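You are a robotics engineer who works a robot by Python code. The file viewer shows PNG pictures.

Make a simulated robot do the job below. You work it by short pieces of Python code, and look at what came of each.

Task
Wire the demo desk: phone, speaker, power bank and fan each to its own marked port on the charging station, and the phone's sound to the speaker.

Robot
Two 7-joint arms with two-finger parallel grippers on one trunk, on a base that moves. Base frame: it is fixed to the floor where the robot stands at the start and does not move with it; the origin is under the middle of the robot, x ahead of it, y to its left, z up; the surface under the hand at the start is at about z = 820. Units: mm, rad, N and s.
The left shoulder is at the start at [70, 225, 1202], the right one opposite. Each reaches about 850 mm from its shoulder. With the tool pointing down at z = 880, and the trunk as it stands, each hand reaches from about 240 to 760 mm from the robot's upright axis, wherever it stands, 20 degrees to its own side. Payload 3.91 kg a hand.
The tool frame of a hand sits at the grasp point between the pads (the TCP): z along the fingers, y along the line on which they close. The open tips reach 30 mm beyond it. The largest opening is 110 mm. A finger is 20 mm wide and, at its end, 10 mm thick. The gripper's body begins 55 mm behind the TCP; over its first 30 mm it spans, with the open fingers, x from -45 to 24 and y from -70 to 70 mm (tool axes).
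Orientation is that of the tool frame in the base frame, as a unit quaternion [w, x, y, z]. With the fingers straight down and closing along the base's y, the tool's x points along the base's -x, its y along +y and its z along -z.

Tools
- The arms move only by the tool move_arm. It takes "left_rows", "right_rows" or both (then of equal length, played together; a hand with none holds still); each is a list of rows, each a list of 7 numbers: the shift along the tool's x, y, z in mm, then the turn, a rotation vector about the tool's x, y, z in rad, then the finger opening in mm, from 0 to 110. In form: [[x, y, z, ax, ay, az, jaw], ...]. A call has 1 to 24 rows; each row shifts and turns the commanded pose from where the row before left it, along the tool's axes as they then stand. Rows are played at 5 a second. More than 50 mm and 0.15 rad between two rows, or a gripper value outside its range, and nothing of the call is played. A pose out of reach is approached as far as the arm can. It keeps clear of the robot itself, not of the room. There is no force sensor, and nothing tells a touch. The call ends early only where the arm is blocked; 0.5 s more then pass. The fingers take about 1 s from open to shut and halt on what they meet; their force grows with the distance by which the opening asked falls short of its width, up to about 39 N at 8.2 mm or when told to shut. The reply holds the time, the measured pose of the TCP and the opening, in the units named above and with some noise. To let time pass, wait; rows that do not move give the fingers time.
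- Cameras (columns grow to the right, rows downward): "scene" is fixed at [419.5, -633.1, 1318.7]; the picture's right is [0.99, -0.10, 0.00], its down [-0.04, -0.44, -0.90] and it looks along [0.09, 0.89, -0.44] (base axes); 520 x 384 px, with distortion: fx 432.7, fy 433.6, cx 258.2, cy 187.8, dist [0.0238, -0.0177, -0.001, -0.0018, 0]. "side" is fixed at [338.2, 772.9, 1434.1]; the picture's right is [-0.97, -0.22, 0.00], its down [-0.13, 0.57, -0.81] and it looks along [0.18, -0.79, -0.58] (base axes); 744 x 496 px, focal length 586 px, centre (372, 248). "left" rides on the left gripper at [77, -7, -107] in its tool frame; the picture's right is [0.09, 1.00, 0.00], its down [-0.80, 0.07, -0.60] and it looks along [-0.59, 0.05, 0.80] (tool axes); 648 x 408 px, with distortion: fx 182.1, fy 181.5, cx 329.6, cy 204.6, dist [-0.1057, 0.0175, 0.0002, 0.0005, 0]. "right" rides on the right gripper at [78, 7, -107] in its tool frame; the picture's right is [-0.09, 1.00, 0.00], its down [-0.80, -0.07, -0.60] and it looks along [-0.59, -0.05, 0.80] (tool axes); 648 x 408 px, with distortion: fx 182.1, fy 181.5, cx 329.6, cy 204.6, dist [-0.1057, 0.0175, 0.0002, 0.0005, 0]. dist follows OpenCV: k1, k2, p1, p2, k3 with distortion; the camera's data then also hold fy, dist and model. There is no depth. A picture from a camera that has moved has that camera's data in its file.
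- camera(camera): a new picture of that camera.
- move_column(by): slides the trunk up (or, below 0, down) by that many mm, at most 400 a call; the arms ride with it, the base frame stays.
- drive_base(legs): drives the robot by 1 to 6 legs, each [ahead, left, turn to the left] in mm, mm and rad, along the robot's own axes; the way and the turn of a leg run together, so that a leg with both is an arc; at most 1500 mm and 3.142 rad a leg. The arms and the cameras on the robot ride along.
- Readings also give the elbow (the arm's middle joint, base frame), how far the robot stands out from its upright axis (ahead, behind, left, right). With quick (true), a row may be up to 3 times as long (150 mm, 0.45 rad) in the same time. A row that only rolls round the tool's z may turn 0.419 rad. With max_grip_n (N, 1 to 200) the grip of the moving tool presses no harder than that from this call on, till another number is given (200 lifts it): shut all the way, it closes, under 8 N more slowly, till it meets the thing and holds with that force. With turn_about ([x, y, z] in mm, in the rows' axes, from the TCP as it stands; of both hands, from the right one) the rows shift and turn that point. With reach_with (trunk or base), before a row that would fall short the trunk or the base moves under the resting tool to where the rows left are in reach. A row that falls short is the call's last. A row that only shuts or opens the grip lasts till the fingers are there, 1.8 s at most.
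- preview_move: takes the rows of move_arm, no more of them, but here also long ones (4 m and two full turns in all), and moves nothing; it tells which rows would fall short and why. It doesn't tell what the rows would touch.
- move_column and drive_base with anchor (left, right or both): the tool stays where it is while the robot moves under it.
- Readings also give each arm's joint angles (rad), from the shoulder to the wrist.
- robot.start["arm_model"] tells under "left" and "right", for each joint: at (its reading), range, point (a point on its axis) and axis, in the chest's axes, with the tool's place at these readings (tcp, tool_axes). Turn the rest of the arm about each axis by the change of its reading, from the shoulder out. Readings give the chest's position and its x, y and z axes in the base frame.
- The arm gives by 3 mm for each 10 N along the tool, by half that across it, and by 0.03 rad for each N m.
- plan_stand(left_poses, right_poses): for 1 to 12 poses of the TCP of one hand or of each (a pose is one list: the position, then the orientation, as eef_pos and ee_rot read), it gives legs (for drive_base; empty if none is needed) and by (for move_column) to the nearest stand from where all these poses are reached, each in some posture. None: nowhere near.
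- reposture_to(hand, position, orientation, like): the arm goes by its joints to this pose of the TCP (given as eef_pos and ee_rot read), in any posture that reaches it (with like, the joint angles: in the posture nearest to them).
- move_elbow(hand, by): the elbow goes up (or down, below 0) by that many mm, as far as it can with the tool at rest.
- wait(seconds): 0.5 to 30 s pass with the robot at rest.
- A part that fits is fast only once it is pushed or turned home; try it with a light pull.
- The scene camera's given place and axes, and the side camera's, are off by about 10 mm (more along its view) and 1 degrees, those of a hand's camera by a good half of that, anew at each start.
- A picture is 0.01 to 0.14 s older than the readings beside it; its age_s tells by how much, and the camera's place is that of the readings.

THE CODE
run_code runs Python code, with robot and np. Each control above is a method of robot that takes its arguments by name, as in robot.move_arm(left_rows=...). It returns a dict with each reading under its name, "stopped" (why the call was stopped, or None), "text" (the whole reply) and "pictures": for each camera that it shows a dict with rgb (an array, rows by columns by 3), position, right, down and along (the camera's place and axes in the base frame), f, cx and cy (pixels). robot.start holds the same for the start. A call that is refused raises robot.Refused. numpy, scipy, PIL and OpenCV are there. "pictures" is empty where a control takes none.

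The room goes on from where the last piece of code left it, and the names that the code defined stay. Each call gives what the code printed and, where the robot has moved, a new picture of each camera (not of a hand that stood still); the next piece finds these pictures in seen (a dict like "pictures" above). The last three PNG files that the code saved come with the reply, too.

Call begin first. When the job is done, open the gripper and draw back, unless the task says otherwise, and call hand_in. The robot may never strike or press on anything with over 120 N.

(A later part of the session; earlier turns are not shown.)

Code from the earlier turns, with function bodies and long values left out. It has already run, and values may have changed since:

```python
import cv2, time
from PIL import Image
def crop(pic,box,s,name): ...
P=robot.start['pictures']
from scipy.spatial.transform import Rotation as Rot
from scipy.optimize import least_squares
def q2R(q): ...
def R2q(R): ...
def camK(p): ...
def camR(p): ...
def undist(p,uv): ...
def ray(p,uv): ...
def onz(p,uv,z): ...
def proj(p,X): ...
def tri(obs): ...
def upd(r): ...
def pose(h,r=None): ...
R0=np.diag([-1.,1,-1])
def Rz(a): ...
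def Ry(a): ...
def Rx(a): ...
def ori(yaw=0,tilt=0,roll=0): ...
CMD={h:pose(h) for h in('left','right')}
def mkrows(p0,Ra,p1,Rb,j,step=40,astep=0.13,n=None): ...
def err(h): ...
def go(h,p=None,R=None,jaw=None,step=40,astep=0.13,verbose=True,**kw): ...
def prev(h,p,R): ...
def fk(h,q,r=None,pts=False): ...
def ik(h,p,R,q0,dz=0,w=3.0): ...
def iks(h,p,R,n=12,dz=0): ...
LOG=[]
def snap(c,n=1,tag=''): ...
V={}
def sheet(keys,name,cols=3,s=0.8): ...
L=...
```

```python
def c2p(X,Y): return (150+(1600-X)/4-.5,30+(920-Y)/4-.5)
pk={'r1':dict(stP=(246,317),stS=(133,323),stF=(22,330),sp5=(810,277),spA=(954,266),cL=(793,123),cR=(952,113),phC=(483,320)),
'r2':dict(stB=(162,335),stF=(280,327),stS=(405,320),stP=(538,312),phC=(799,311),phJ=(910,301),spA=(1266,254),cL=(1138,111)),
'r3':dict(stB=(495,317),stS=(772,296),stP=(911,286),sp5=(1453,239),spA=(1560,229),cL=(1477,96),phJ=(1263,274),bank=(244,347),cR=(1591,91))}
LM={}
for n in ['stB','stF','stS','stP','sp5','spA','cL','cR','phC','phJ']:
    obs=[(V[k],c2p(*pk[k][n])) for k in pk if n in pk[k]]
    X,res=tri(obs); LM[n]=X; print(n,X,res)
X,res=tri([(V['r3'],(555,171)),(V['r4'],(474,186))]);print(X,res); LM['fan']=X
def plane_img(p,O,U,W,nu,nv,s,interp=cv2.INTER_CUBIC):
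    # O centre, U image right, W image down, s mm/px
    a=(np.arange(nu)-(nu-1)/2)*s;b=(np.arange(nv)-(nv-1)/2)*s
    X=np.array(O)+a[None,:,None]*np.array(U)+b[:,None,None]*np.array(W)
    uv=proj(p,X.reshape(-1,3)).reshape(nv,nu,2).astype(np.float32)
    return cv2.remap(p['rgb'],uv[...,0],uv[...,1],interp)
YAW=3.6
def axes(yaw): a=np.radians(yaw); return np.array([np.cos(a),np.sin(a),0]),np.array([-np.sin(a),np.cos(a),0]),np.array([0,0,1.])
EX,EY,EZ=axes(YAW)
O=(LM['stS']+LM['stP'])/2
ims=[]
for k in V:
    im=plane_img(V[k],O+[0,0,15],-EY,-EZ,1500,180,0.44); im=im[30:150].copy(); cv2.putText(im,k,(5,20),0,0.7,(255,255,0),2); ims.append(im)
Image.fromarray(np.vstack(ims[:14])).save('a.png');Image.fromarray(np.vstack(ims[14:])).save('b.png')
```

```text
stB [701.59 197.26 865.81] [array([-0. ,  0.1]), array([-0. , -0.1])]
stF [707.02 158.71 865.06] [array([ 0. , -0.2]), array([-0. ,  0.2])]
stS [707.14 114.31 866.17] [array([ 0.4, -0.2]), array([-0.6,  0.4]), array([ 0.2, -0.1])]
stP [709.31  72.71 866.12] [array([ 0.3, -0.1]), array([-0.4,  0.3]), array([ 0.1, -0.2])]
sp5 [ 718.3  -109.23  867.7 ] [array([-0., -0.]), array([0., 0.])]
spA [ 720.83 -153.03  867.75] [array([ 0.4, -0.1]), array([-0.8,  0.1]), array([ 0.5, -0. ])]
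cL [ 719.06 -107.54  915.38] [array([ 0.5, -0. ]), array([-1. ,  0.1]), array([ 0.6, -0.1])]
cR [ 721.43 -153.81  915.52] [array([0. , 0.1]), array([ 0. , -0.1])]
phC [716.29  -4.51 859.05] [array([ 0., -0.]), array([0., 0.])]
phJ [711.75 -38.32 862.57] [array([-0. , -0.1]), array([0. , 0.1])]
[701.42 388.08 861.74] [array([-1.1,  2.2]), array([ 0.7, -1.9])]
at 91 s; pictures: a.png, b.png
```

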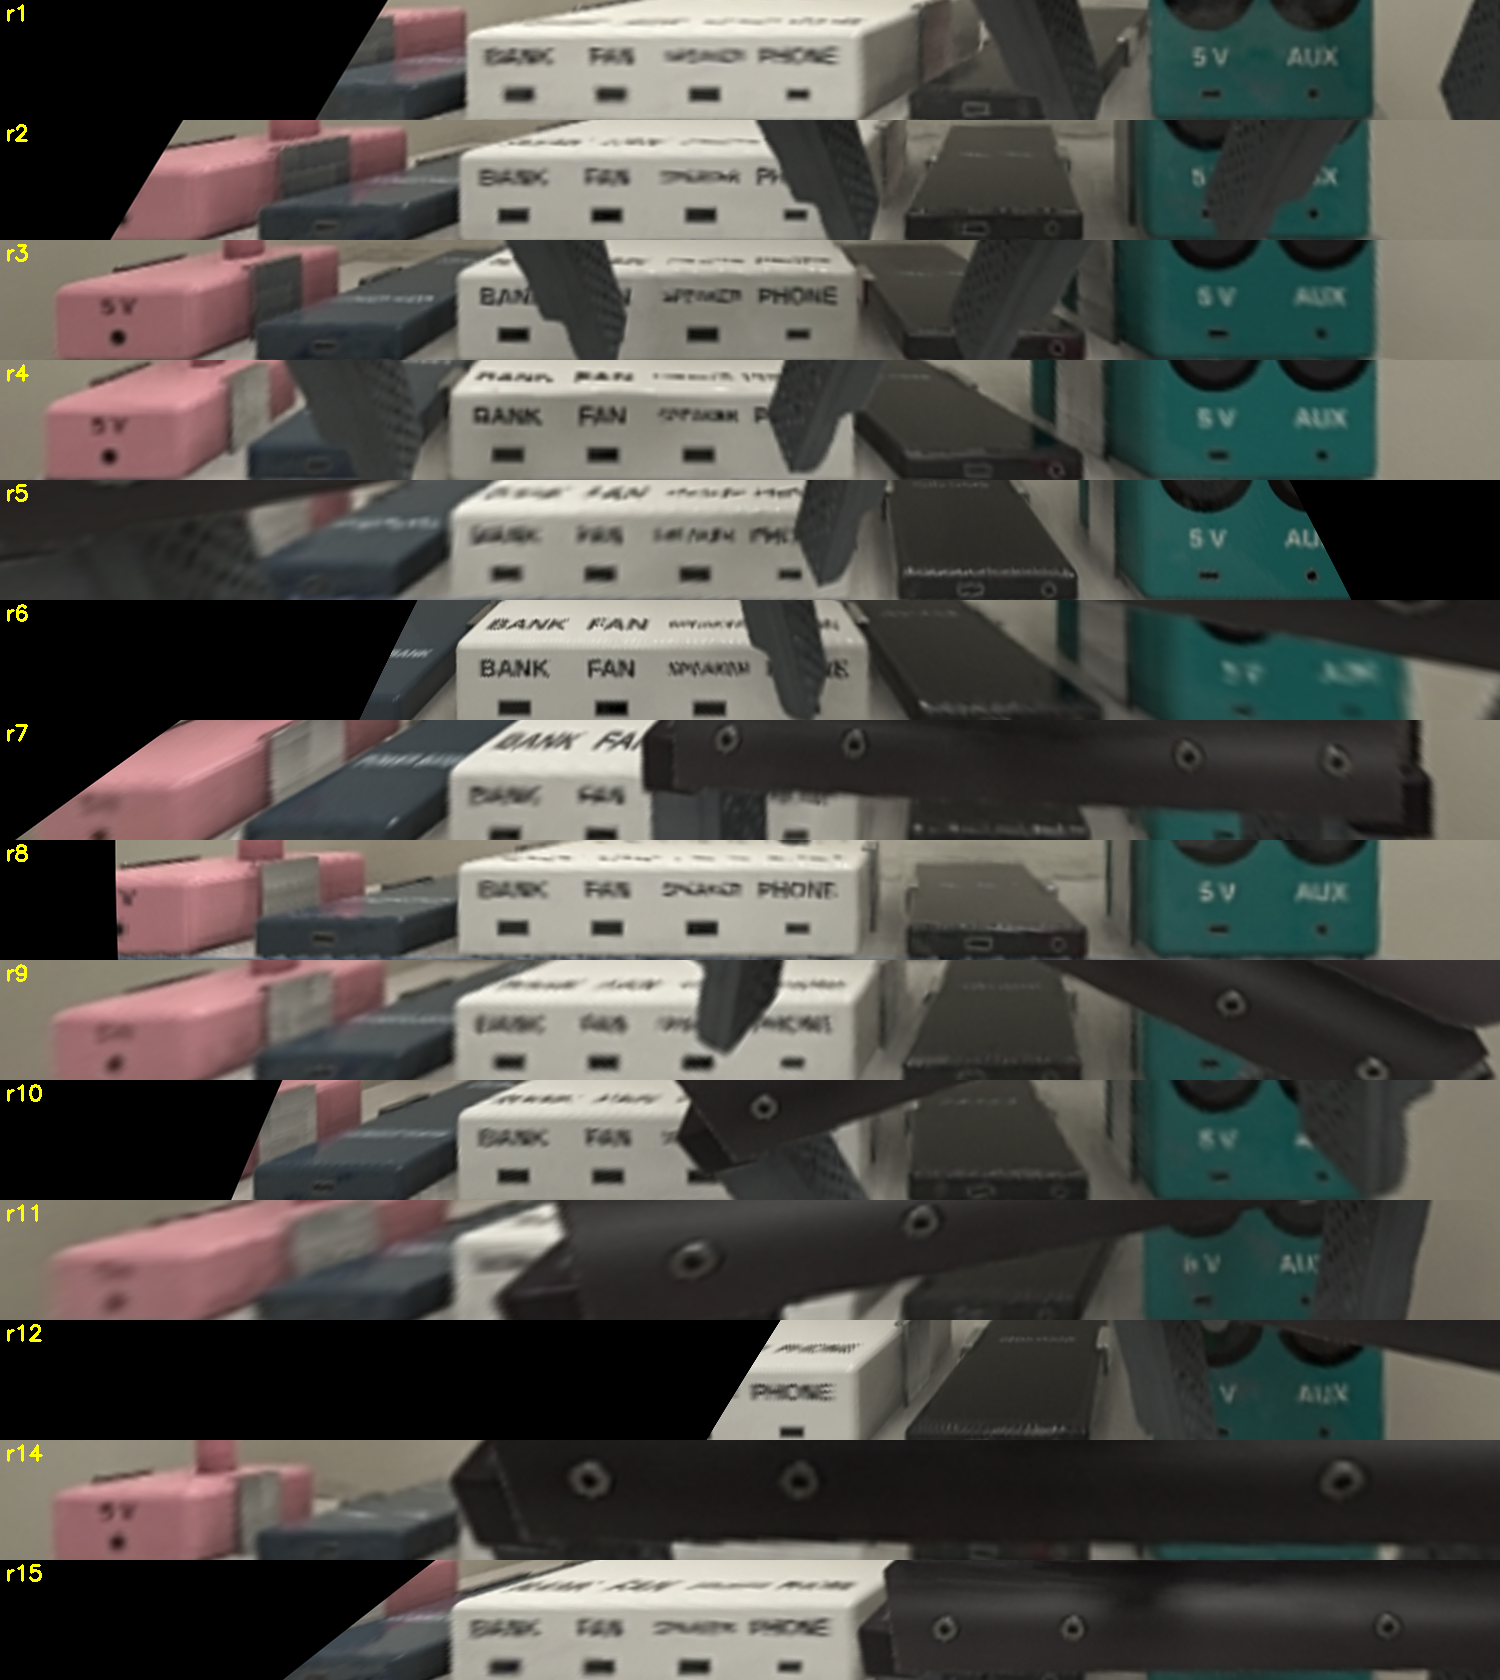

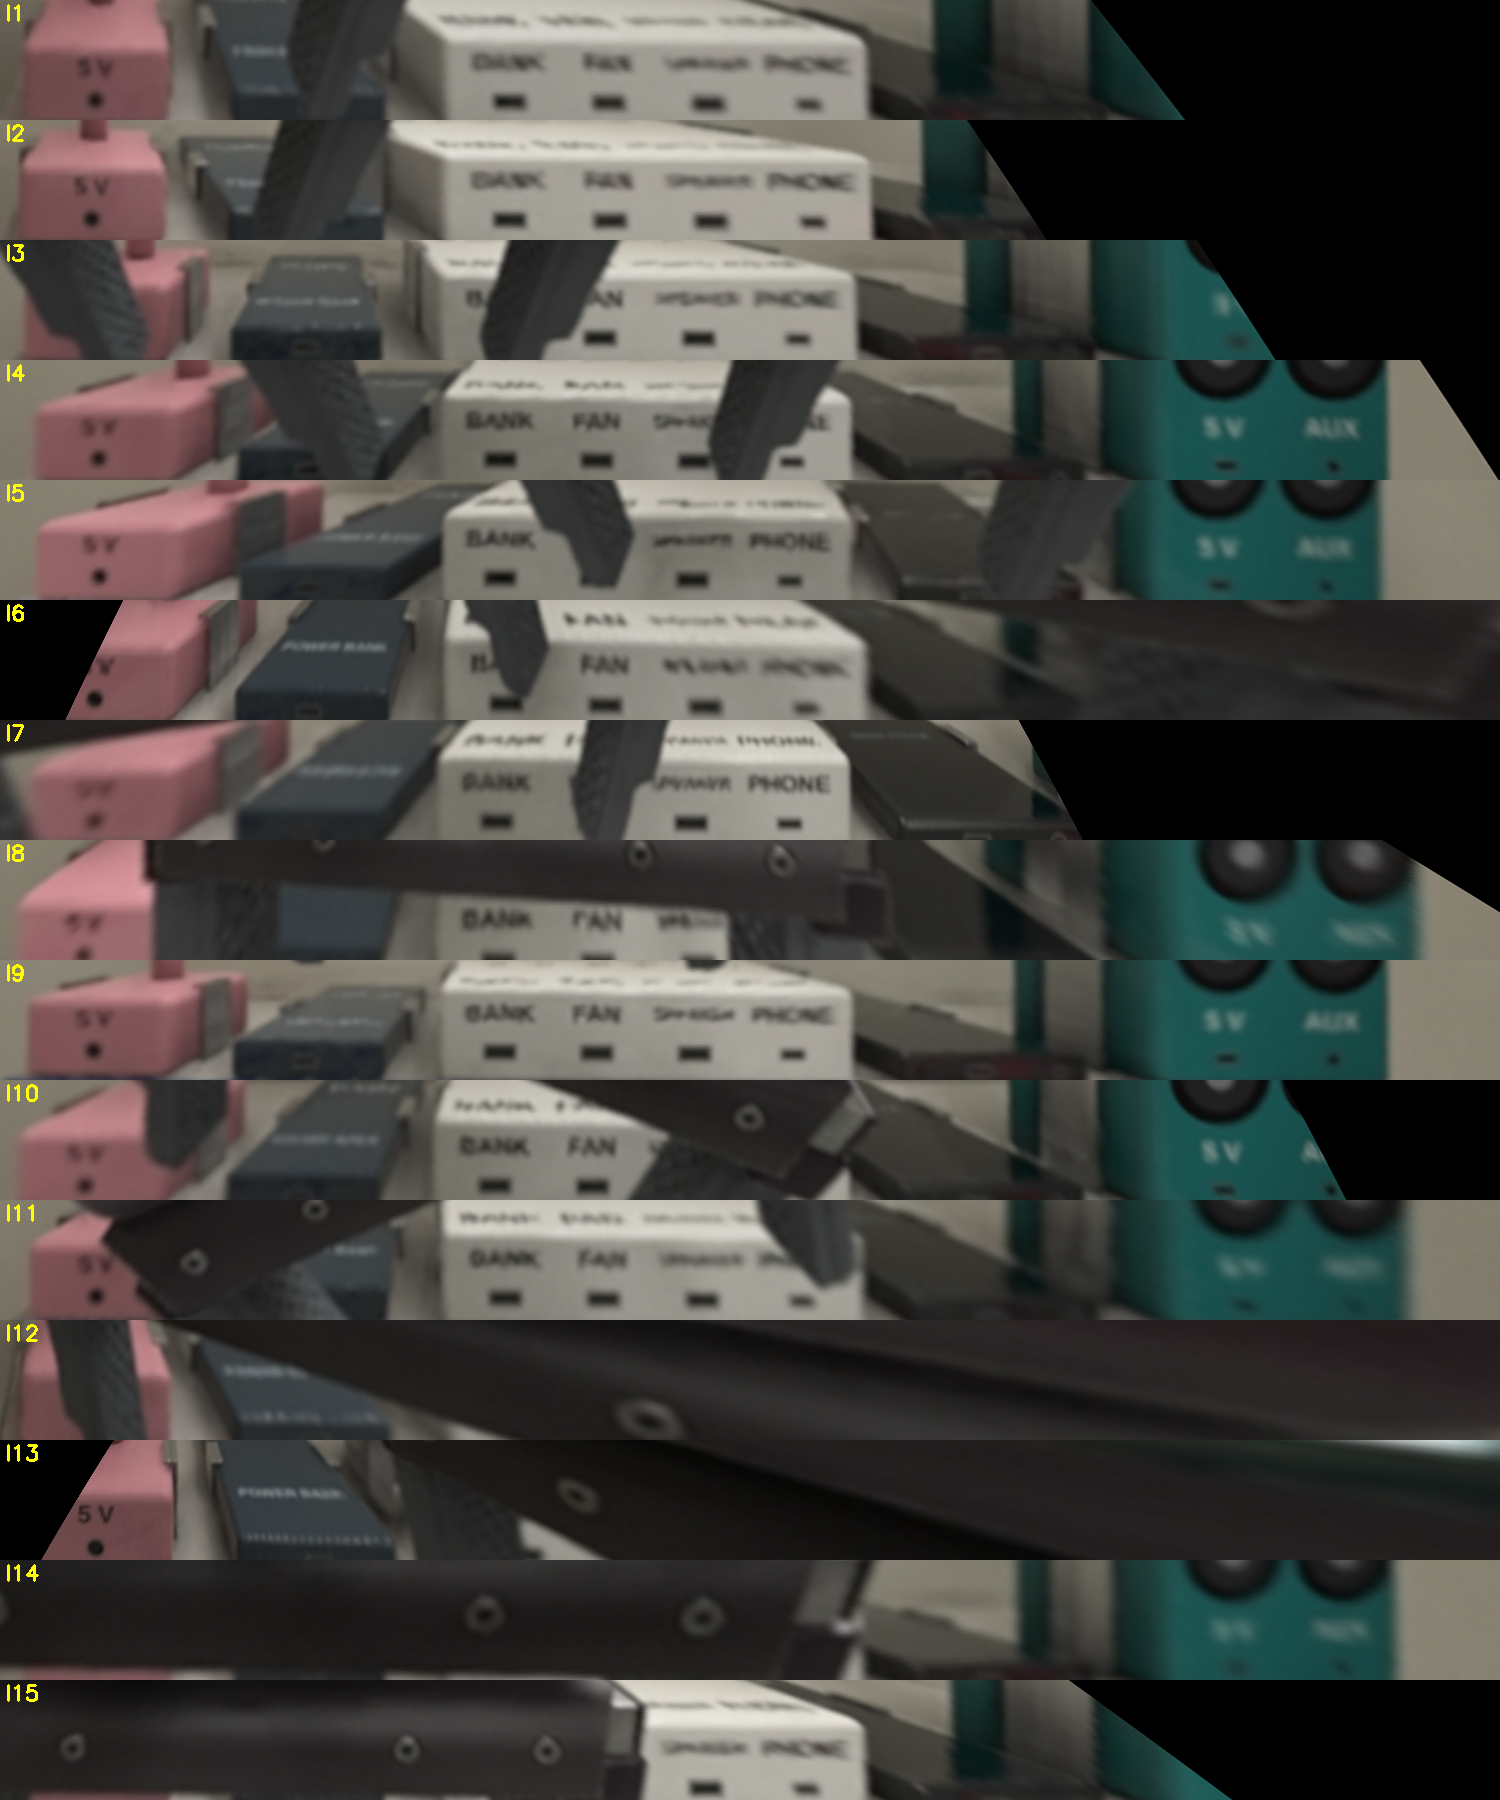

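```python
def onplane(y,z,O=O): return O+EY*(y-O[1])/EY[1]+[0,0,z-O[2]]
LM['stB']=onplane(199,865);LM['stF']=onplane(157,865);LM['fan']=onplane(378,865)
for n,(y,z) in dict(sp5=(-111,866),spA=(-158,866),cL=(-111,914),cR=(-158,914)).items(): LM[n]=onplane(y,z)
SH={'stB':(13,5,1),'stF':(13,5,1),'stS':(13,5,1),'stP':(9,3,1),'sp5':(8,2.5,1),'spA':(4,4,1),'fan':(6,6,1),'cL':(11,11,-1),'cR':(11,11,-1)}
def lin(a): return (a.astype(np.float32)/255)**2.2
def blob(p,X,sh,search=7,s=0.2,ey=None):
    ey=EY if ey is None else ey
    w,h,sg=sh; n=int((w+2*search+10)/s)|1; m=int((h+2*search+10)/s)|1
    uv=proj(p,X)[0]
    if not(6<uv[0]<642 and 6<uv[1]<402) or np.dot(X-p['position'],p['along'])<20: return None
    im=plane_img(p,X,-ey,-EZ,n,m,s); g=(im.astype(np.float32)/255).mean(2)
    tw,th=int((w+7)/s)|1,int((h+7)/s)|1
    yy,xx=np.mgrid[:th,:tw]; xx=(xx-tw//2)*s;yy=(yy-th//2)*s
    T=((np.abs(xx)<w/2)&(np.abs(yy)<h/2)) if w!=h else (xx**2+yy**2<w*w/4)
    T=cv2.GaussianBlur(-sg*T.astype(np.float32),(0,0),0.9/s)
    c=cv2.matchTemplate(g,T,cv2.TM_CCOEFF_NORMED); _,mx,_,(i,j)=cv2.minMaxLoc(c)
    if not(0<i<c.shape[1]-1 and 0<j<c.shape[0]-1): return None
    di=.5*(c[j,i-1]-c[j,i+1])/(c[j,i-1]-2*c[j,i]+c[j,i+1]);dj=.5*(c[j-1,i]-c[j+1,i])/(c[j-1,i]-2*c[j,i]+c[j+1,i])
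    a=(i+di+tw//2-(n-1)/2)*s;b=(j+dj+th//2-(m-1)/2)*s
    Y=X-a*ey-b*EZ
    return proj(p,Y)[0],mx,Y
HE={'left':np.zeros(6),'right':np.zeros(6)}
def fix(p,he=None):
    if p['cam'] not in HE: return p
    he=HE[p['cam']] if he is None else he
    R=camR(p);q=dict(p);q['position']=p['position']+R@he[:3];R2=R@Rot.from_rotvec(he[3:6]/1000).as_matrix()
    q['right'],q['down'],q['along']=R2.T; return q
def detect(search,thr=0.85):
    OB=[]
    for k,p in V.items():
        if p['cam'] not in HE: continue
        f=fix(p)
        for n in SH:
            b=blob(f,LM[n],SH[n],search)
            if b and b[1]>thr: OB.append((k,n,b[0],b[1]))
    return OB
def BA(OB,verbose=True):
    names=sorted({o[1] for o in OB}); keys=sorted({o[0] for o in OB})
    by={k:[o for o in OB if o[0]==k] for k in keys}
    def res(x):
        he={'left':x[:6],'right':x[6:12]};X=dict(zip(names,x[12:].reshape(-1,3)));r=[]
        for k in keys:
            f=fix(V[k],he[V[k]['cam']]); r.append((proj(f,[X[o[1]] for o in by[k]])-[o[2] for o in by[k]]).ravel())
        return np.r_[np.concatenate(r),x[:12]*np.tile([.03]*3+[.02]*3,2)]
    s=least_squares(res,np.r_[HE['left'],HE['right'],np.concatenate([LM[n] for n in names])],loss='soft_l1',f_scale=0.3)
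    HE['left'],HE['right']=s.x[:6].copy(),s.x[6:12].copy()
    for n,X in zip(names,s.x[12:].reshape(-1,3)): LM[n]=X
    r=s.fun[:-12].reshape(-1,2);i=0
    if verbose:
        print(HE,'rms',np.sqrt((r**2).mean()),'med',np.median(np.abs(r)),len(r))
        print('sd',np.sqrt(np.diag(np.linalg.inv(s.jac.T@s.jac)))[:15]*0.2)
        for k in keys:
            print(k,' '.join(f"{o[1]}({r[i+j][0]:.1f},{r[i+j][1]:.1f})" for j,o in enumerate(by[k])));i+=len(by[k])
        for n in names: print(n,LM[n])
OB=detect(8);BA(OB,False);OB=detect(3);BA(OB)
```

```text
{'left': array([ 0.38, -0.25, -6.26, -9.36,  6.95, -2.73]), 'right': array([ 3.35, -0.92, -8.44, -0.97,  9.61,  4.91])} rms 0.5890174608403836 med 0.293787223191714 146
sd [0.2  0.23 0.14 0.73 0.53 0.37 0.24 0.31 0.17 1.18 0.65 0.35 0.3  0.28 0.21]
l1 stB(0.2,-0.5) stF(0.2,-0.4) stS(0.0,-0.3) stP(-0.2,-0.4) fan(1.8,-0.1)
l10 stB(-0.9,0.7) stF(-0.6,0.7) sp5(0.0,0.4) fan(-0.2,0.7) cL(0.1,0.0)
l11 stB(-0.2,-0.8) stF(-0.0,-0.6) stS(-0.1,-0.5) stP(0.1,-0.4) sp5(0.9,-0.1) fan(-0.4,-0.6) cL(1.1,-0.4) cR(1.5,-0.2)
l13 fan(-0.1,-0.0)
l14 sp5(0.6,0.3) spA(0.5,0.1) cL(0.8,0.0) cR(1.2,-0.0)
l15 stS(-0.2,-0.1) stP(-0.4,-0.1)
l2 stB(0.1,0.0) stF(0.4,0.1) stS(0.5,0.2) stP(0.6,0.3) fan(0.8,0.0)
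l3 stF(-0.3,-0.5) stS(-0.5,-0.5) stP(-0.6,-0.5) sp5(-0.1,-0.8)
l4 stB(0.2,0.3) stF(0.2,0.5) stP(-0.5,0.6) sp5(-0.6,0.4) spA(-1.1,0.4) fan(1.2,0.4) cL(-0.6,0.4) cR(-0.0,0.4)
l5 stB(0.2,0.0) stS(0.0,0.2) stP(0.2,0.2) sp5(0.2,0.1) spA(0.0,0.1) fan(0.0,0.2) cL(0.1,-0.0) cR(0.4,-0.1)
l6 stF(0.1,-0.4) stS(0.3,-0.3) stP(0.2,-0.3) fan(-0.2,-0.1)
l7 stB(0.9,-0.2) stS(1.1,0.1) stP(1.1,0.2) fan(1.1,0.1)
l8 stB(-1.1,0.7) stF(-1.1,0.8) stS(-1.2,1.0) fan(-0.3,1.0) cL(-1.2,1.2) cR(-1.4,1.6)
l9 stB(-0.4,-0.4) stF(-0.2,-0.3) stS(-0.3,-0.2) stP(-0.3,-0.1) sp5(0.3,-0.2) spA(0.2,-0.2) fan(-0.1,-0.6) cL(0.4,-0.4) cR(0.9,-0.4)
r1 stB(0.2,-0.6) stF(0.2,-0.6) stS(0.1,-0.5) stP(0.3,-0.5) sp5(0.1,-0.8) spA(0.2,-1.0) cL(0.1,-1.1) cR(0.1,-1.3)
r10 stB(-0.3,0.2) stF(-0.1,0.4) sp5(-0.4,0.3) spA(-0.5,0.2) cL(-0.4,0.3)
r11 sp5(-0.4,-0.4) spA(-0.3,-0.4)
r12 stP(-0.3,1.5) spA(-0.2,0.6)
r14 fan(0.7,-0.2)
r15 stB(-0.9,-0.3) stF(-0.6,-0.2) stS(-0.5,-0.1) stP(-0.4,-0.1)
r2 stB(-0.1,0.0) stF(0.1,0.0) stS(-0.1,0.0) stP(-0.1,0.0) spA(-1.3,-0.5) cL(-1.1,-0.5)
r3 stB(1.1,0.0) stS(0.7,0.1) stP(0.4,0.1) sp5(-0.8,-0.2) spA(-1.1,-0.2) fan(0.7,0.2) cL(-0.8,-0.0) cR(-0.7,-0.2)
r4 stB(-0.2,0.0) stF(-0.2,-0.0) stS(-0.4,0.2) sp5(-0.9,0.1) spA(-1.4,-0.0) fan(-0.1,0.2) cL(-0.9,0.0) cR(-0.7,-0.0)
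r5 stB(0.7,0.0) stF(0.9,0.1) stS(0.9,0.2) stP(1.0,0.2) sp5(1.5,0.4) spA(2.6,0.6) cL(2.4,0.1)
r6 stB(1.1,0.2) stF(1.0,0.3) stS(0.6,0.5) sp5(-0.0,0.2)
r7 stB(0.6,0.1) stF(0.8,0.1) stP(0.7,0.1) sp5(0.1,0.1) fan(0.2,0.8)
r8 stB(-0.6,0.0) stF(-0.3,0.1) stS(-0.3,0.3) stP(-0.1,0.3) sp5(0.3,0.0) spA(0.1,0.2) cR(0.4,-0.3)
r9 stB(-0.1,-0.8) stF(0.1,-0.7) stS(0.1,-0.5) stP(0.1,-0.5) sp5(-0.5,-0.1) fan(-0.3,-0.6)
cL [ 709.95 -102.57  916.66]
cR [ 712.87 -148.58  916.45]
fan [685.23 384.98 867.17]
sp5 [ 709.98 -103.65  868.76]
spA [ 712.   -147.45  868.83]
stB [693.18 204.3  868.87]
stF [695.36 162.53 868.96]
stP [699.68  78.42 869.22]
stS [697.69 120.38 869.07]
at 91 s; pictures: none, as the robot has not moved
```

```python
def BA2(OB,intr=False,perview=None,verbose=False):
    names=sorted({o[1] for o in OB}); keys=sorted({o[0] for o in OB})
    by={k:[o for o in OB if o[0]==k] for k in keys}
    nX=3*len(names)
    def res(x):
        he={'left':x[:6],'right':x[6:12]};it={'left':x[12:18],'right':x[18:24]};X=dict(zip(names,x[24:24+nX].reshape(-1,3)));r=[]
        pv=x[24+nX:].reshape(-1,6)
        for i,k in enumerate(keys):
            c=V[k]['cam'];f=fix(V[k],he[c]+(pv[i] if perview else 0))
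            if intr:
                t=it[c];f['f']=f['f']+t[0];f['fy']=f['fy']+t[0]+t[1];f['cx']+=t[2];f['cy']+=t[3];f['dist']=f['dist']+np.r_[t[4],t[5],0,0,0]*1e-3
            r.append((proj(f,[X[o[1]] for o in by[k]])-[o[2] for o in by[k]]).ravel())
        pr=[x[:12]*np.tile([.03]*3+[.02]*3,2),x[12:24]*np.tile([.1,.3,.1,.1,.05,.1],2)]
        if perview: pr.append((pv*0.15/np.array([perview[0]]*3+[perview[1]]*3)).ravel())
        return np.concatenate(r+pr)
    s=least_squares(res,np.r_[HE['left'],HE['right'],np.zeros(12),np.concatenate([LM[n] for n in names]),np.zeros(6*len(keys) if perview else 0)],loss='soft_l1',f_scale=0.3)
    r=s.fun[:2*len(OB)]
    print('intr',intr,'pv',perview,'rms',np.sqrt((r**2).mean()),'cost',s.cost);print(s.x[:12]);print(s.x[12:24])
    if verbose:
        for n,X in zip(names,s.x[24:24+nX].reshape(-1,3)): print(n,X)
        if perview:
            for k,v in zip(keys,s.x[24+nX:].reshape(-1,6)): print(k,v)
    return s
BA2(OB,True,None,True);BA2(OB,False,(0.6,0.1));BA2(OB,False,(0.05,3));BA2(OB,False,(0.6,2),True);BA2(OB,True,(0.6,2));
# nominal mount consistency: reading pose vs camera pose
for k in ['r1','r5','r9','r14']:
    p,R=V[k]['poses']['right'];print((V[k]['position']-p)@R,Rot.from_matrix(R.T@camR(V[k])).as_rotvec()*1000)
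```

```text
intr True pv None rms 0.48626860582888337 cost 17.83016567162275
[-1.88  0.75 -7.34 -8.96  6.66 -2.35  5.72 -0.82 -5.01 -3.22  8.06  5.15]
[ 0.56 -1.   -1.46  0.71 -0.23  0.21 -2.78  0.17  1.58  0.71  0.31 -0.48]
cL [ 709.17 -102.54  916.74]
cR [ 711.73 -148.28  916.46]
fan [685.2  384.97 866.89]
sp5 [ 709.26 -103.83  868.66]
spA [ 711.89 -147.47  868.34]
stB [692.99 203.85 868.79]
stF [695.12 162.1  868.82]
stP [699.63  78.03 868.92]
stS [697.48 120.05 868.91]
intr False pv (0.6, 0.1) rms 0.08226613343876428 cost 1.9295434593758134
[ 0.68 -0.   -5.89 -9.51  7.93 -2.72  4.58 -0.38 -8.54  0.68  7.66  5.4 ]
[ 0. -0. -0. -0. -0.  0.  0.  0. -0.  0.  0.  0.]
intr False pv (0.05, 3) rms 0.2060854430327763 cost 4.569558359003255
[  0.94  -0.95  -7.08 -14.43   8.38  -2.87   4.16  -1.71 -10.16  -5.66   7.59   5.61]
[-0.  0.  0.  0.  0.  0. -0.  0. -0. -0.  0. -0.]
intr False pv (0.6, 2) rms 0.0391503387579672 cost 1.0351940119885503
[ 0.83 -0.28 -5.83 -9.75  7.27 -2.89  4.68 -0.6  -8.77  0.48  6.66  5.16]
[-0. -0.  0.  0.  0.  0. -0.  0.  0. -0.  0.  0.]
cL [ 709.68 -101.8   917.07]
cR [ 712.05 -147.6   917.06]
fan [684.53 384.18 867.56]
sp5 [ 709.7  -102.84  868.96]
spA [ 712.12 -146.76  868.92]
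stB [693.84 205.07 868.69]
stF [695.91 163.07 868.73]
stP [700.27  79.05 868.8 ]
stS [698.11 121.06 868.76]
l1 [ 1.12 -0.11 -0.7   0.69 -0.23  0.6 ]
l10 [-0.93  0.63  0.07 -1.01  0.28  0.89]
l11 [-0.29 -0.52  1.11  0.66  0.74  0.67]
l13 [-0.2   0.    0.34 -0.26 -0.82 -0.15]
l14 [ 0.09  0.14  0.06 -0.49  0.42 -0.4 ]
l15 [ 0.07 -0.05 -0.08  0.12 -0.38  0.09]
l2 [-0.43 -0.08  0.74 -0.02  0.77 -0.3 ]
l3 [ 0.01 -0.33 -0.24  0.83 -0.85  1.2 ]
l4 [ 0.31  0.55 -1.41 -0.47  0.17 -0.34]
l5 [ 0.36  0.04 -0.37 -0.59 -0.73 -0.04]
l6 [ 0.4  -0.43  0.54  0.98  0.51  0.15]
l7 [ 0.46  0.03  0.09 -0.06  2.83 -0.66]
l8 [-0.84  0.8  -0.59 -1.75 -1.47 -1.  ]
l9 [-0.12 -0.53  0.16  0.68 -0.35 -0.88]
r1 [ 0.19 -0.71  0.37  1.47  0.46  0.25]
r10 [-0.21  0.42 -0.13 -1.17 -0.94 -0.5 ]
r11 [-0.1  -0.16  0.09  0.5  -0.21  0.05]
r12 [-0.03  0.48  0.21 -1.01 -0.58  0.88]
r14 [ 0.22 -0.04 -0.27  0.08  2.23 -0.26]
r15 [-0.41 -0.11  0.21  0.34 -0.9   0.06]
r2 [-0.58 -0.17 -0.6   0.4  -1.35  1.38]
r3 [ 0.61  0.06 -0.92 -0.1  -0.83  0.65]
r4 [-0.31  0.16  0.17 -0.18 -0.19 -0.24]
r5 [ 0.36  0.25  1.38 -0.64  2.31 -0.29]
r6 [-0.01  0.27 -0.7  -0.26  0.78  0.22]
r7 [ 0.49  0.08 -0.32 -0.31  0.29  1.21]
r8 [ 0.05 -0.21  1.28 -0.32  0.31 -1.76]
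r9 [-0.19 -0.36 -0.33  1.33 -0.48 -1.39]
intr True pv (0.6, 2) rms 0.03861836577856462 cost 0.9742771607857647
[-0.42 -0.35 -5.26 -8.02  6.72 -2.81  4.59 -0.62 -8.13  1.    7.19  5.09]
[-0.44 -0.03 -0.88 -0.25 -0.    0.09 -0.44 -0.04  0.18 -0.02  0.71 -0.2 ]
[  77.27    5.8  -107.79] [-483.44 -529.07 1596.79]
[  80.05    5.01 -109.64] [-478.76 -526.41 1597.5 ]
[  77.54    6.02 -106.86] [-483.25 -526.81 1596.79]
[  77.79    5.92 -106.22] [-481.36 -527.91 1599.33]
at 91 s; pictures: none, as the robot has not moved
```

```python
for k,p in V.items():
    pp,R=p['poses'][p['cam']];print(k,[(a[0]-pp)@R for a in p['all']],'cmd',(p['position']-p['cmd'][p['cam']][0])@p['cmd'][p['cam']][1])
r=go('left',[590,260,920],ori(3,30))
def rel(h,pic,r): pp,R=pose(h,r); return (pic['position']-pp)@R
print(r['t'],r['pictures'].keys(),pose('left')[0],r['pictures']['left']['position'],rel('left',r['pictures']['left'],r))
for i in range(6):
    c=robot.camera(camera='left')['pictures']['left']
    r=upd(robot.wait(seconds=0.5)); print(r['t'],c['position'],pose('left')[0],rel('left',c,r),r['chest position'],r['left_joint angles'])
```

```text
r1 [array([  77.27,    5.8 , -107.79]), array([  77.27,    5.8 , -107.79]), array([  77.27,    5.8 , -107.79])] cmd [  78.27    5.33 -108.76]
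r2 [array([  77.39,    6.49, -107.38]), array([  77.39,    6.49, -107.38]), array([  77.39,    6.49, -107.38])] cmd [  76.42    5.55 -108.93]
r3 [array([  76.88,    5.32, -105.93]), array([  76.88,    5.32, -105.93]), array([  76.88,    5.32, -105.93])] cmd [  76.45    7.17 -109.44]
r4 [array([  79.19,    7.41, -106.8 ]), array([  79.19,    7.41, -106.8 ])] cmd [  78.34    8.97 -107.7 ]
r5 [array([  80.05,    5.01, -109.64]), array([  80.05,    5.01, -109.64])] cmd [  78.28    6.67 -108.78]
r6 [array([  78.99,    5.84, -106.98]), array([  78.99,    5.84, -106.98])] cmd [  78.07    5.9  -107.02]
r7 [array([  77.39,    6.29, -107.26]), array([  77.39,    6.29, -107.26])] cmd [  75.6    6.9 -106.4]
r8 [array([  78.12,    5.06, -108.64]), array([  78.12,    5.06, -108.64])] cmd [  78.27    5.6  -110.73]
r9 [array([  77.54,    6.02, -106.86]), array([  77.54,    6.02, -106.86])] cmd [  78.64    5.99 -107.49]
r10 [array([  78.17,    7.02, -106.55]), array([  78.17,    7.02, -106.55])] cmd [  78.48    5.44 -106.88]
r11 [array([  78.58,    6.02, -108.38]), array([  78.58,    6.02, -108.38])] cmd [  78.52    6.6  -109.04]
r12 [array([  78.34,    6.02, -108.28]), array([  78.34,    6.02, -108.28])] cmd [  78.27    5.12 -107.77]
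r14 [array([  77.79,    5.92, -106.22]), array([  77.79,    5.92, -106.22])] cmd [  77.91    2.4  -105.26]
r15 [array([  77.78,    6.53, -108.33]), array([  77.78,    6.53, -108.33])] cmd [  76.49    6.93 -107.92]
l1 [array([  77.02,   -6.61, -106.1 ]), array([  77.02,   -6.61, -106.1 ])] cmd [  74.38   -4.84 -106.8 ]
l2 [array([  77.38,   -5.9 , -106.95]), array([  77.38,   -5.9 , -106.95])] cmd [  75.1    -3.97 -107.15]
l3 [array([  77.77,   -6.4 , -106.6 ]), array([  77.77,   -6.4 , -106.6 ])] cmd [  74.91   -4.17 -107.26]
l4 [array([  76.61,   -7.19, -104.83]), array([  76.61,   -7.19, -104.83])] cmd [  74.83   -5.3  -106.6 ]
l5 [array([  77.45,   -6.61, -105.8 ]), array([  77.45,   -6.61, -105.8 ])] cmd [  76.31   -6.5  -108.61]
l6 [array([  76.88,   -7.09, -107.61]), array([  76.88,   -7.09, -107.61])] cmd [  77.09   -4.84 -108.66]
l7 [array([  76.92,   -6.3 , -107.32]), array([  76.92,   -6.3 , -107.32])] cmd [  76.9    -6.31 -107.36]
l8 [array([  76.93,   -4.92, -105.41]), array([  76.93,   -4.92, -105.41])] cmd [  77.1   -5.3 -105.1]
l9 [array([  76.33,   -6.95, -107.43]), array([  76.33,   -6.95, -107.43])] cmd [  76.49   -5.2  -108.19]
l10 [array([  78.97,   -6.35, -107.16]), array([  78.97,   -6.35, -107.16])] cmd [  78.53   -6.01 -106.78]
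l11 [array([  78.08,   -5.93, -107.91]), array([  78.08,   -5.93, -107.91])] cmd [  77.24   -5.4  -108.84]
l12 [array([  77.47,   -7.07, -105.84]), array([  77.47,   -7.07, -105.84])] cmd [  77.07   -3.91 -106.48]
l13 [array([  77.87,   -7.68, -107.6 ]), array([  77.87,   -7.68, -107.6 ])] cmd [  78.33   -6.68 -110.13]
l14 [array([  78.08,   -8.22, -106.8 ]), array([  78.08,   -8.22, -106.8 ])] cmd [  78.81   -5.9  -107.37]
l15 [array([  77.46,   -7.17, -105.91]), array([  77.46,   -7.17, -105.91])] cmd [  75.07   -4.76 -107.98]
left at [591.7 260.1 921.9] err [1.7 0.1 1.9] [-0.22 -0.02  0.03] w 110.0 q [ 1.73  0.93 -1.94  1.75 -0.97 -0.34  2.38]
Traceback (most recent call last):
  File "code13", line 6, in <module>
    print(r['t'],r['pictures'].keys(),pose('left')[0],r['pictures']['left']['position'],rel('left',r['pictures']['left'],r))
                                                      ~~~~~~~~~~~~~^^^^^^^^
KeyError: 'left'
at 92 s; pictures: scene, left, side
```

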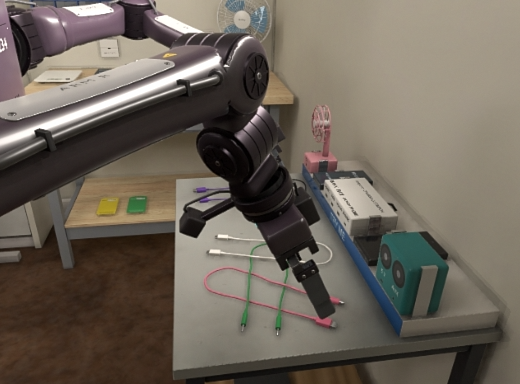

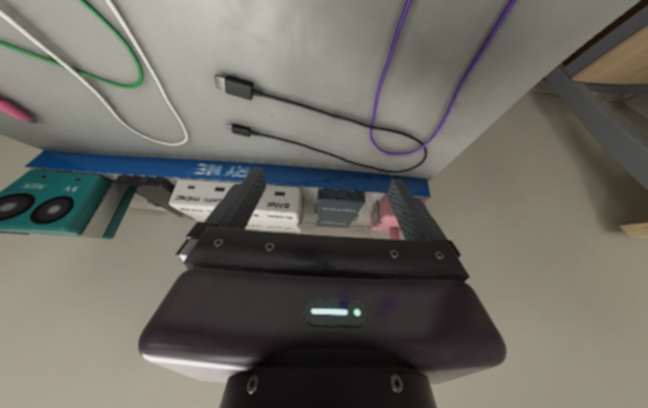

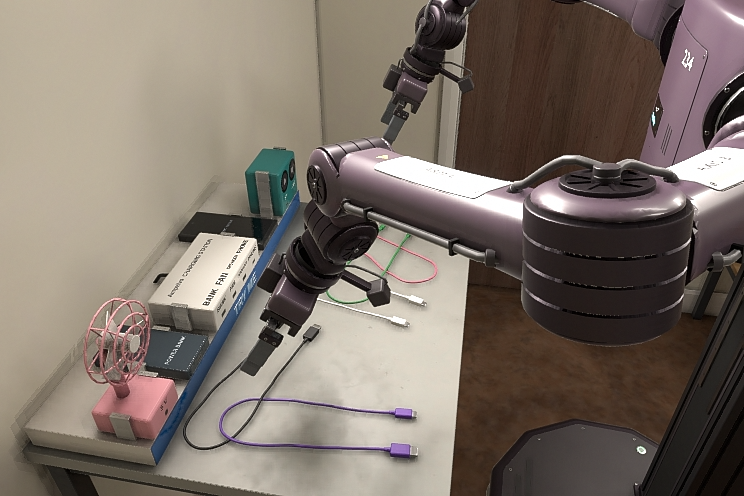

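```python
def locate(p,names=None,search=3,sp=1.0,sr=1.5,verbose=False):
    # refine pose of a hand picture against known landmarks; returns corrected picture
    f=fix(p);ob=[]
    for n in (names or SH):
        b=blob(f,LM[n],SH[n],search)
        if b and b[1]>0.85: ob.append((n,b[0]))
    if not ob: return f,np.zeros(6),[]
    def res(x):
        g=fix(p,HE[p['cam']]+x)
        return np.r_[(proj(g,[LM[o[0]] for o in ob])-[o[1] for o in ob]).ravel()/0.1,x[:3]/sp,x[3:]/sr]
    s=least_squares(res,np.zeros(6),loss='soft_l1',f_scale=2)
    if verbose: print([o[0] for o in ob],s.x,s.fun[:-6]*.1)
    return fix(p,HE[p['cam']]+s.x),s.x,[o[0] for o in ob]
s=BA2(OB,False,(0.8,1.5))
HE['left'],HE['right']=s.x[:6].copy(),s.x[6:12].copy()
for n,X in zip(sorted({o[1] for o in OB}),s.x[24:24+27].reshape(-1,3)): LM[n]=X
go('left',[620,150,910],ori(3,35))
base=CMD['left'][0].copy();out=[]
for d in [(0,0,0),(0,0,0),(0,0.3,0),(0,0.6,0),(0,1,0),(0,2,0),(0,3,0),(0,2,0),(0,1,0),(0,0,0),(0,0,1),(0,0,2),(0,0,1),(0,0,0),(0,0,-1),(1,0,-1),(2,0,-1),(0,0,0)]:
    r=go('left',base+d,verbose=False); p=snap('left'); g,x,nn=locate(p)
    out.append((np.array(d),pose('left')[0]-base,fix(p)['position'],g['position'],fk('left',r['left_joint angles'])[0]-base))
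    print(r['t'],np.array(d),'tcp',out[-1][1],'cam',out[-1][2]-out[0][3],'vis',out[-1][3]-out[0][3],'fk',out[-1][4]-out[0][4],len(nn),np.array(r['chest position']))
```

```text
intr False pv (0.8, 1.5) rms 0.03825229230903554 cost 0.865559446369788
[ 0.78 -0.17 -5.73 -9.5   7.42 -2.88  4.67 -0.52 -8.6   0.6   6.93  5.09]
[-0. -0. -0.  0. -0.  0. -0.  0. -0. -0.  0.  0.]
left at [621.1 151.  912.2] err [1.1 1.  2.2] [-0.2  -0.06  0.3 ] w 110.0 q [ 1.66  0.61 -1.9   1.63 -0.97 -0.47  2.57]
94.7 [0 0 0] tcp [0.5 0.8 3.3] cam [-0.2  -0.48 -0.38] vis [0. 0. 0.] fk [0. 0. 0.] 8 [   5.6   -0.1 1201.2]
94.9 [0 0 0] tcp [0.6 0.8 3.4] cam [-0.2  -0.38 -0.38] vis [0.09 0.13 0.14] fk [ 0.  -0.1  0. ] 8 [   5.6   -0.2 1201.2]
95.6 [0.  0.3 0. ] tcp [-0.3  2.9  0.8] cam [-1.1   1.31 -1.28] vis [-0.64  1.12 -0.76] fk [-0.49  0.42 -0.36] 8 [   5.6   -0.1 1201.2]
95.9 [0.  0.6 0. ] tcp [-0.1  2.6  1. ] cam [-0.9   1.01 -1.08] vis [-0.44  0.76 -0.52] fk [-0.17  0.33 -0.41] 8 [   5.7   -0.2 1201.2]
96.2 [0 1 0] tcp [-0.1  2.6  1.1] cam [-0.9   1.01 -1.08] vis [-0.45  0.77 -0.48] fk [-0.27  0.4  -0.42] 8 [   5.6   -0.1 1201.2]
96.9 [0 2 0] tcp [0.8 2.1 1. ] cam [-0.3   1.62 -1.29] vis [-0.14  1.82 -1.43] fk [-0.08  1.16 -1.5 ] 8 [   5.6   -0.2 1201.2]
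97.5 [0 3 0] tcp [-1.1  5.5  1.7] cam [-1.79  1.82 -2.78] vis [-0.76  3.   -0.9 ] fk [-0.66  2.26 -0.65] 8 [   5.6   -0.1 1201.2]
98.0 [0 2 0] tcp [0.5 3.4 1.4] cam [-1.4   1.73 -0.88] vis [-0.56  1.37 -0.6 ] fk [-0.49  0.42 -0.36] 8 [   5.6   -0.1 1201.2]
98.5 [0 1 0] tcp [0.  2.4 1.2] cam [-0.4   0.92 -2.49] vis [-0.53  0.91 -1.94] fk [-0.4   0.14 -2.06] 8 [   5.6   -0.1 1201.2]
99.0 [0 0 0] tcp [ 0.4 -0.3  0.9] cam [-0.5  -0.78 -1.68] vis [-0.41 -0.52 -1.47] fk [-0.77 -1.24 -1.63] 8 [   5.6   -0.2 1201.2]
99.4 [0 0 1] tcp [1.  1.6 2.4] cam [ 0.2   0.72 -1.1 ] vis [-0.13 -0.01 -0.63] fk [-0.21 -0.5  -0.12] 8 [   5.6   -0.1 1201.2]
99.7 [0 0 2] tcp [1.  1.5 2.5] cam [ 0.1   0.72 -1.1 ] vis [-0.22 -0.05 -0.57] fk [-0.21 -0.57 -0.11] 8 [   5.6   -0.2 1201.2]
100.0 [0 0 1] tcp [1.  1.6 2.4] cam [ 0.1   0.72 -1.1 ] vis [-0.22 -0.01 -0.6 ] fk [-0.21 -0.47 -0.11] 8 [   5.6   -0.1 1201.2]
100.6 [0 0 0] tcp [0.3 0.4 0.2] cam [-1.3   0.11 -0.59] vis [-0.52 -0.51 -1.65] fk [-0.32 -1.6  -0.8 ] 8 [   5.6   -0.1 1201.2]
101.3 [ 0  0 -1] tcp [ 1.   0.8 -0.6] cam [-0.99  1.43 -3.68] vis [-0.11 -0.2  -3.06] fk [ 0.3 -0.8 -2.6] 8 [   5.6   -0.1 1201.2]
101.5 [ 1  0 -1] tcp [ 1.1  0.7 -0.6] cam [-0.89  1.33 -3.78] vis [-0.05 -0.35 -3.28] fk [ 0.06 -0.64 -3.49] 8 [   5.7   -0.2 1201.2]
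101.9 [ 2  0 -1] tcp [1.4 0.6 0.2] cam [ 0.4   0.12 -2.89] vis [ 1.02 -0.71 -3.11] fk [ 1.26 -1.94 -2.69] 8 [   5.6   -0.2 1201.2]
102.6 [0 0 0] tcp [-0.6  1.3 -0.1] cam [-1.5   0.82 -1.88] vis [-0.73  0.08 -1.9 ] fk [-0.46 -0.88 -1.49] 8 [   5.6   -0.1 1201.2]
at 103 s; pictures: scene, left, side
```

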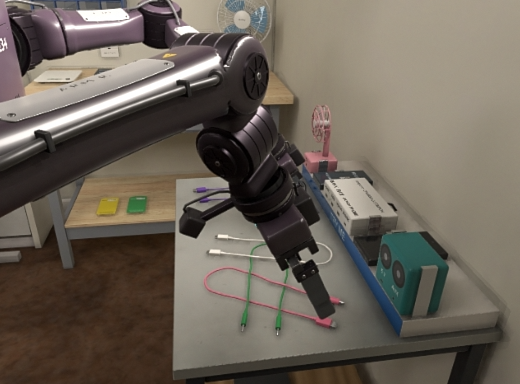

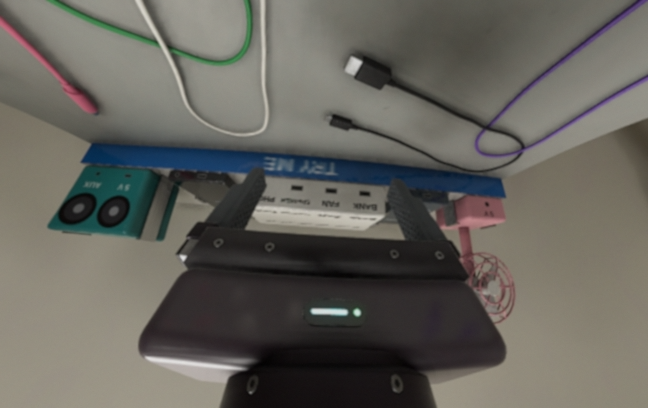

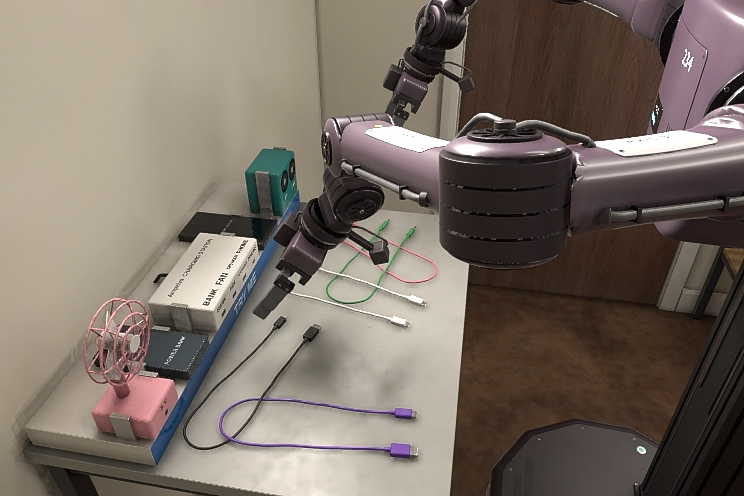

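```python
go('left',[560,300,1020],ori(0,25))
SV=dict(P['side']);SV['cam']='side'
tgt=SV['position']+230*SV['along']+60*SV['down'];print(tgt)
for R in [ori(0,0),Rz(13)@Rx(-30)@R0]:
    print(prev('left',tgt,R)); print(iks('left',tgt,R))
crop(P['side'],(440,0,744,300),4,'a.png')
```

```text
left at [ 561.3  300.2 1020.8] err [1.3 0.2 0.8] [-0.22  0.18 -0.05] w 110.0 q [ 1.94  1.07 -1.83  1.81 -1.26 -0.1   2.29]
[ 372.47  624.3  1251.78]
left hand would fall short: row 4, 5, 6, 7, 8 (row 4: joint 3, 5 at its end (1 is at the shoulder); short by 32.0 mm and 0.035 rad; another posture of the arm reaches the last pose; with reach_with the robot looks for a place from which the rows are in reach)
[(array([-0.37,  2.57, -0.98,  0.9 ,  1.47,  1.56, -2.76]), np.float64(0.4594639610135852), np.float64(2.220446049250313e-16), array([ 169.59,  400.81, 1424.09])), (array([2.88, 0.33, 2.26, 1.28, 0.01, 1.45, 2.22]), np.float64(0.051156931904375424), np.float64(0.08657948488977452), array([ 156.76,  336.51, 1467.04]))]
left hand would fall short: row 4, 5, 6, 7, 8 (row 4: joint 3, 5 at its end (1 is at the shoulder); short by 23.0 mm and 0.035 rad; another posture of the arm reaches the last pose; with reach_with the robot looks for a place from which the rows are in reach)
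[(array([-0.12,  2.16, -0.47,  0.82,  0.73,  2.01, -2.9 ]), np.float64(0.16843547060909056), np.float64(4.440892098500626e-16), array([ 109.28,  477.49, 1358.48])), (array([-0.22,  2.43, -0.67,  0.94, -0.21,  1.86,  2.34]), np.float64(0.0613292502014791), np.float64(0.13517398998651897), array([ 136.54,  428.72, 1411.82])), (array([ 2.72,  0.65,  2.43,  0.83, -0.7 ,  1.99,  1.78]), np.float64(0.06794915462465796), np.float64(0.021090061507969438), array([ 181.78,  414.66, 1406.29]))]
at 104 s; pictures: scene, left, side, a.png
```

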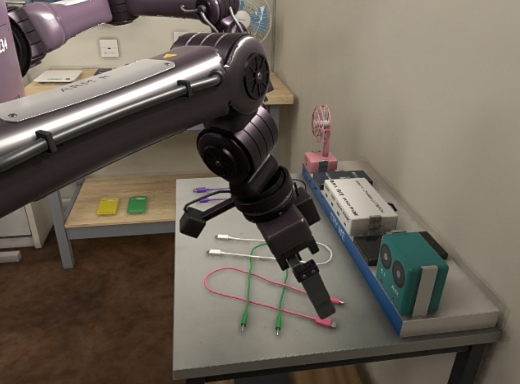

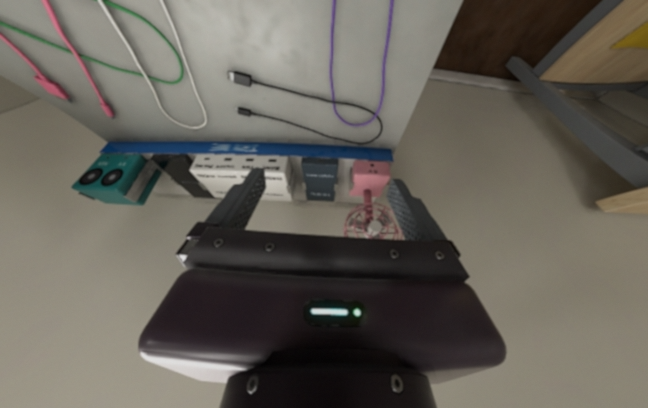

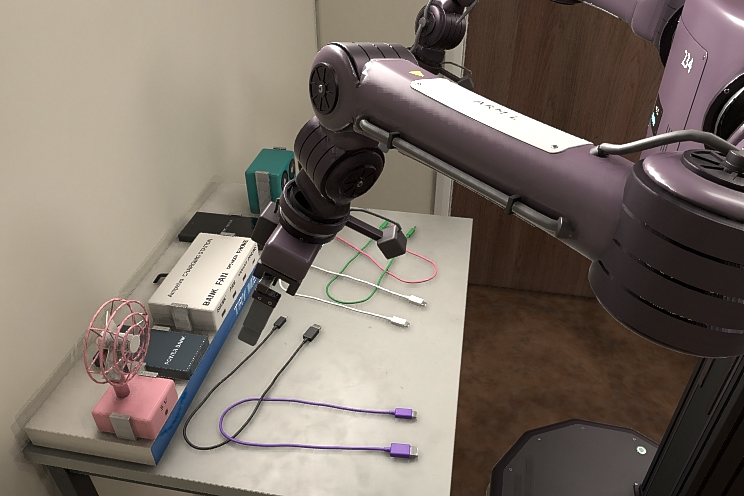

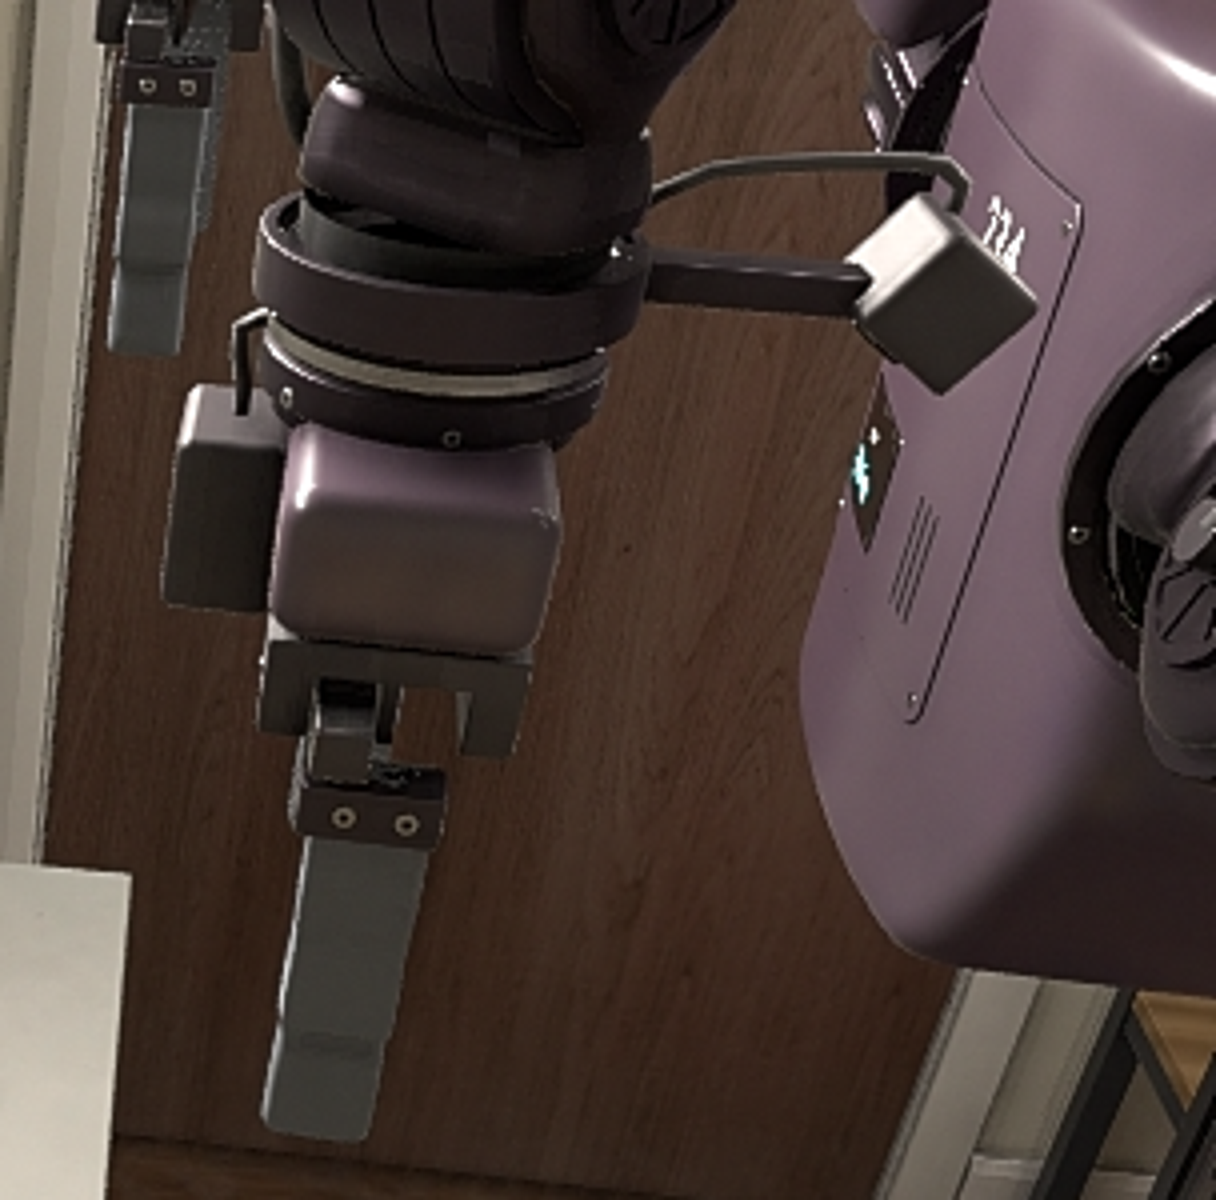

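```python
MT={}
for h in('left','right'):
    ps=[p for p in LOG if p['cam']==h]
    t=np.array([(p['position']-p['poses'][h][0])@p['poses'][h][1] for p in ps])
    Rs=Rot.from_matrix([p['poses'][h][1].T@camR(p) for p in ps])
    MT[h]=(t.mean(0),Rs.mean().as_matrix());print(h,t.mean(0),t.std(0),len(t),(Rs*Rs.mean().inv()).as_rotvec().std(0)*1000);print(np.round(MT[h][1].T,4).tolist())
def mount(h):
    t,R=MT[h];return t+R@HE[h][:3],R@Rot.from_rotvec(HE[h][3:]/1000).as_matrix()
def toolcam(p):
    t,R=mount(p['cam']);q=dict(p);q['position']=t;q['right'],q['down'],q['along']=R.T;return q
def tool_of(g):
    t,R=mount(g['cam']);Rt=camR(g)@R.T;return g['position']-Rt@t,Rt
print(mount('left')[0],mount('right')[0])
def boxlines(c,ex,ey,ez):
    C=[c+a*ex+b*ey+d*ez for a in(-1,1) for b in(-1,1) for d in(-1,1)]
    return [(C[i],C[j]) for i in range(8) for j in range(i+1,8) if bin(i^j).count('1')==1]
def view(p,box,s,lines=(),pts=(),name=None,rot=False,gam=1.0,col=(0,255,0)):
    x0,y0,x1,y1=box
    M=np.array([[s,0,-x0*s],[0,s,-y0*s]],float)
    im=cv2.warpAffine(p['rgb'],M,(int((x1-x0)*s),int((y1-y0)*s)),flags=cv2.INTER_CUBIC)
    if gam!=1: im=(255*(im/255.)**gam).astype(np.uint8)
    im=np.ascontiguousarray(im)
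    for L in lines:
        a,b=L[:2]; uv=(proj(p,np.linspace(a,b,6))-[x0,y0])*s
        cv2.polylines(im,[np.round(uv*16).astype(np.int32)],False,L[2] if len(L)>2 else col,1,cv2.LINE_AA,4)
    for X in pts:
        u=(proj(p,X)[0]-[x0,y0])*s;cv2.drawMarker(im,(int(round(u[0])),int(round(u[1]))),(255,0,0),cv2.MARKER_CROSS,9,1)
    if rot: im=im[::-1,::-1].copy()
    if name: Image.fromarray(im).save(name)
    return im
I3=np.eye(3)
def fingers(w): return boxlines(np.array([0,w/2+5,15.]),10*I3[0],5*I3[1],15*I3[2])+boxlines(np.array([0,-w/2-5,15.]),10*I3[0],5*I3[1],15*I3[2])
a=view(toolcam(V['r8']),(200,150,460,260),6,fingers(110),gam=.7);b=view(toolcam(V['l9']),(200,150,460,260),6,fingers(110),gam=.7)
Image.fromarray(np.vstack([a,b])).save('a.png')
```

```text
left [  77.66   -6.41 -106.33] [0.62 0.9  0.91] 33 [1.64 1.55 1.37]
[[0.0877, 0.9961, 0.0004], [-0.8007, 0.0707, -0.5949], [-0.5926, 0.0519, 0.8038]]
right [  78.07    5.95 -107.5 ] [0.82 0.73 0.98] 15 [1.31 1.39 1.96]
[[-0.0877, 0.9962, 0.0005], [-0.8006, -0.0702, -0.5951], [-0.5928, -0.0525, 0.8037]]
[  81.26   -5.94 -110.84] [  83.18   11.09 -114.1 ]
at 104 s; pictures: a.png
```

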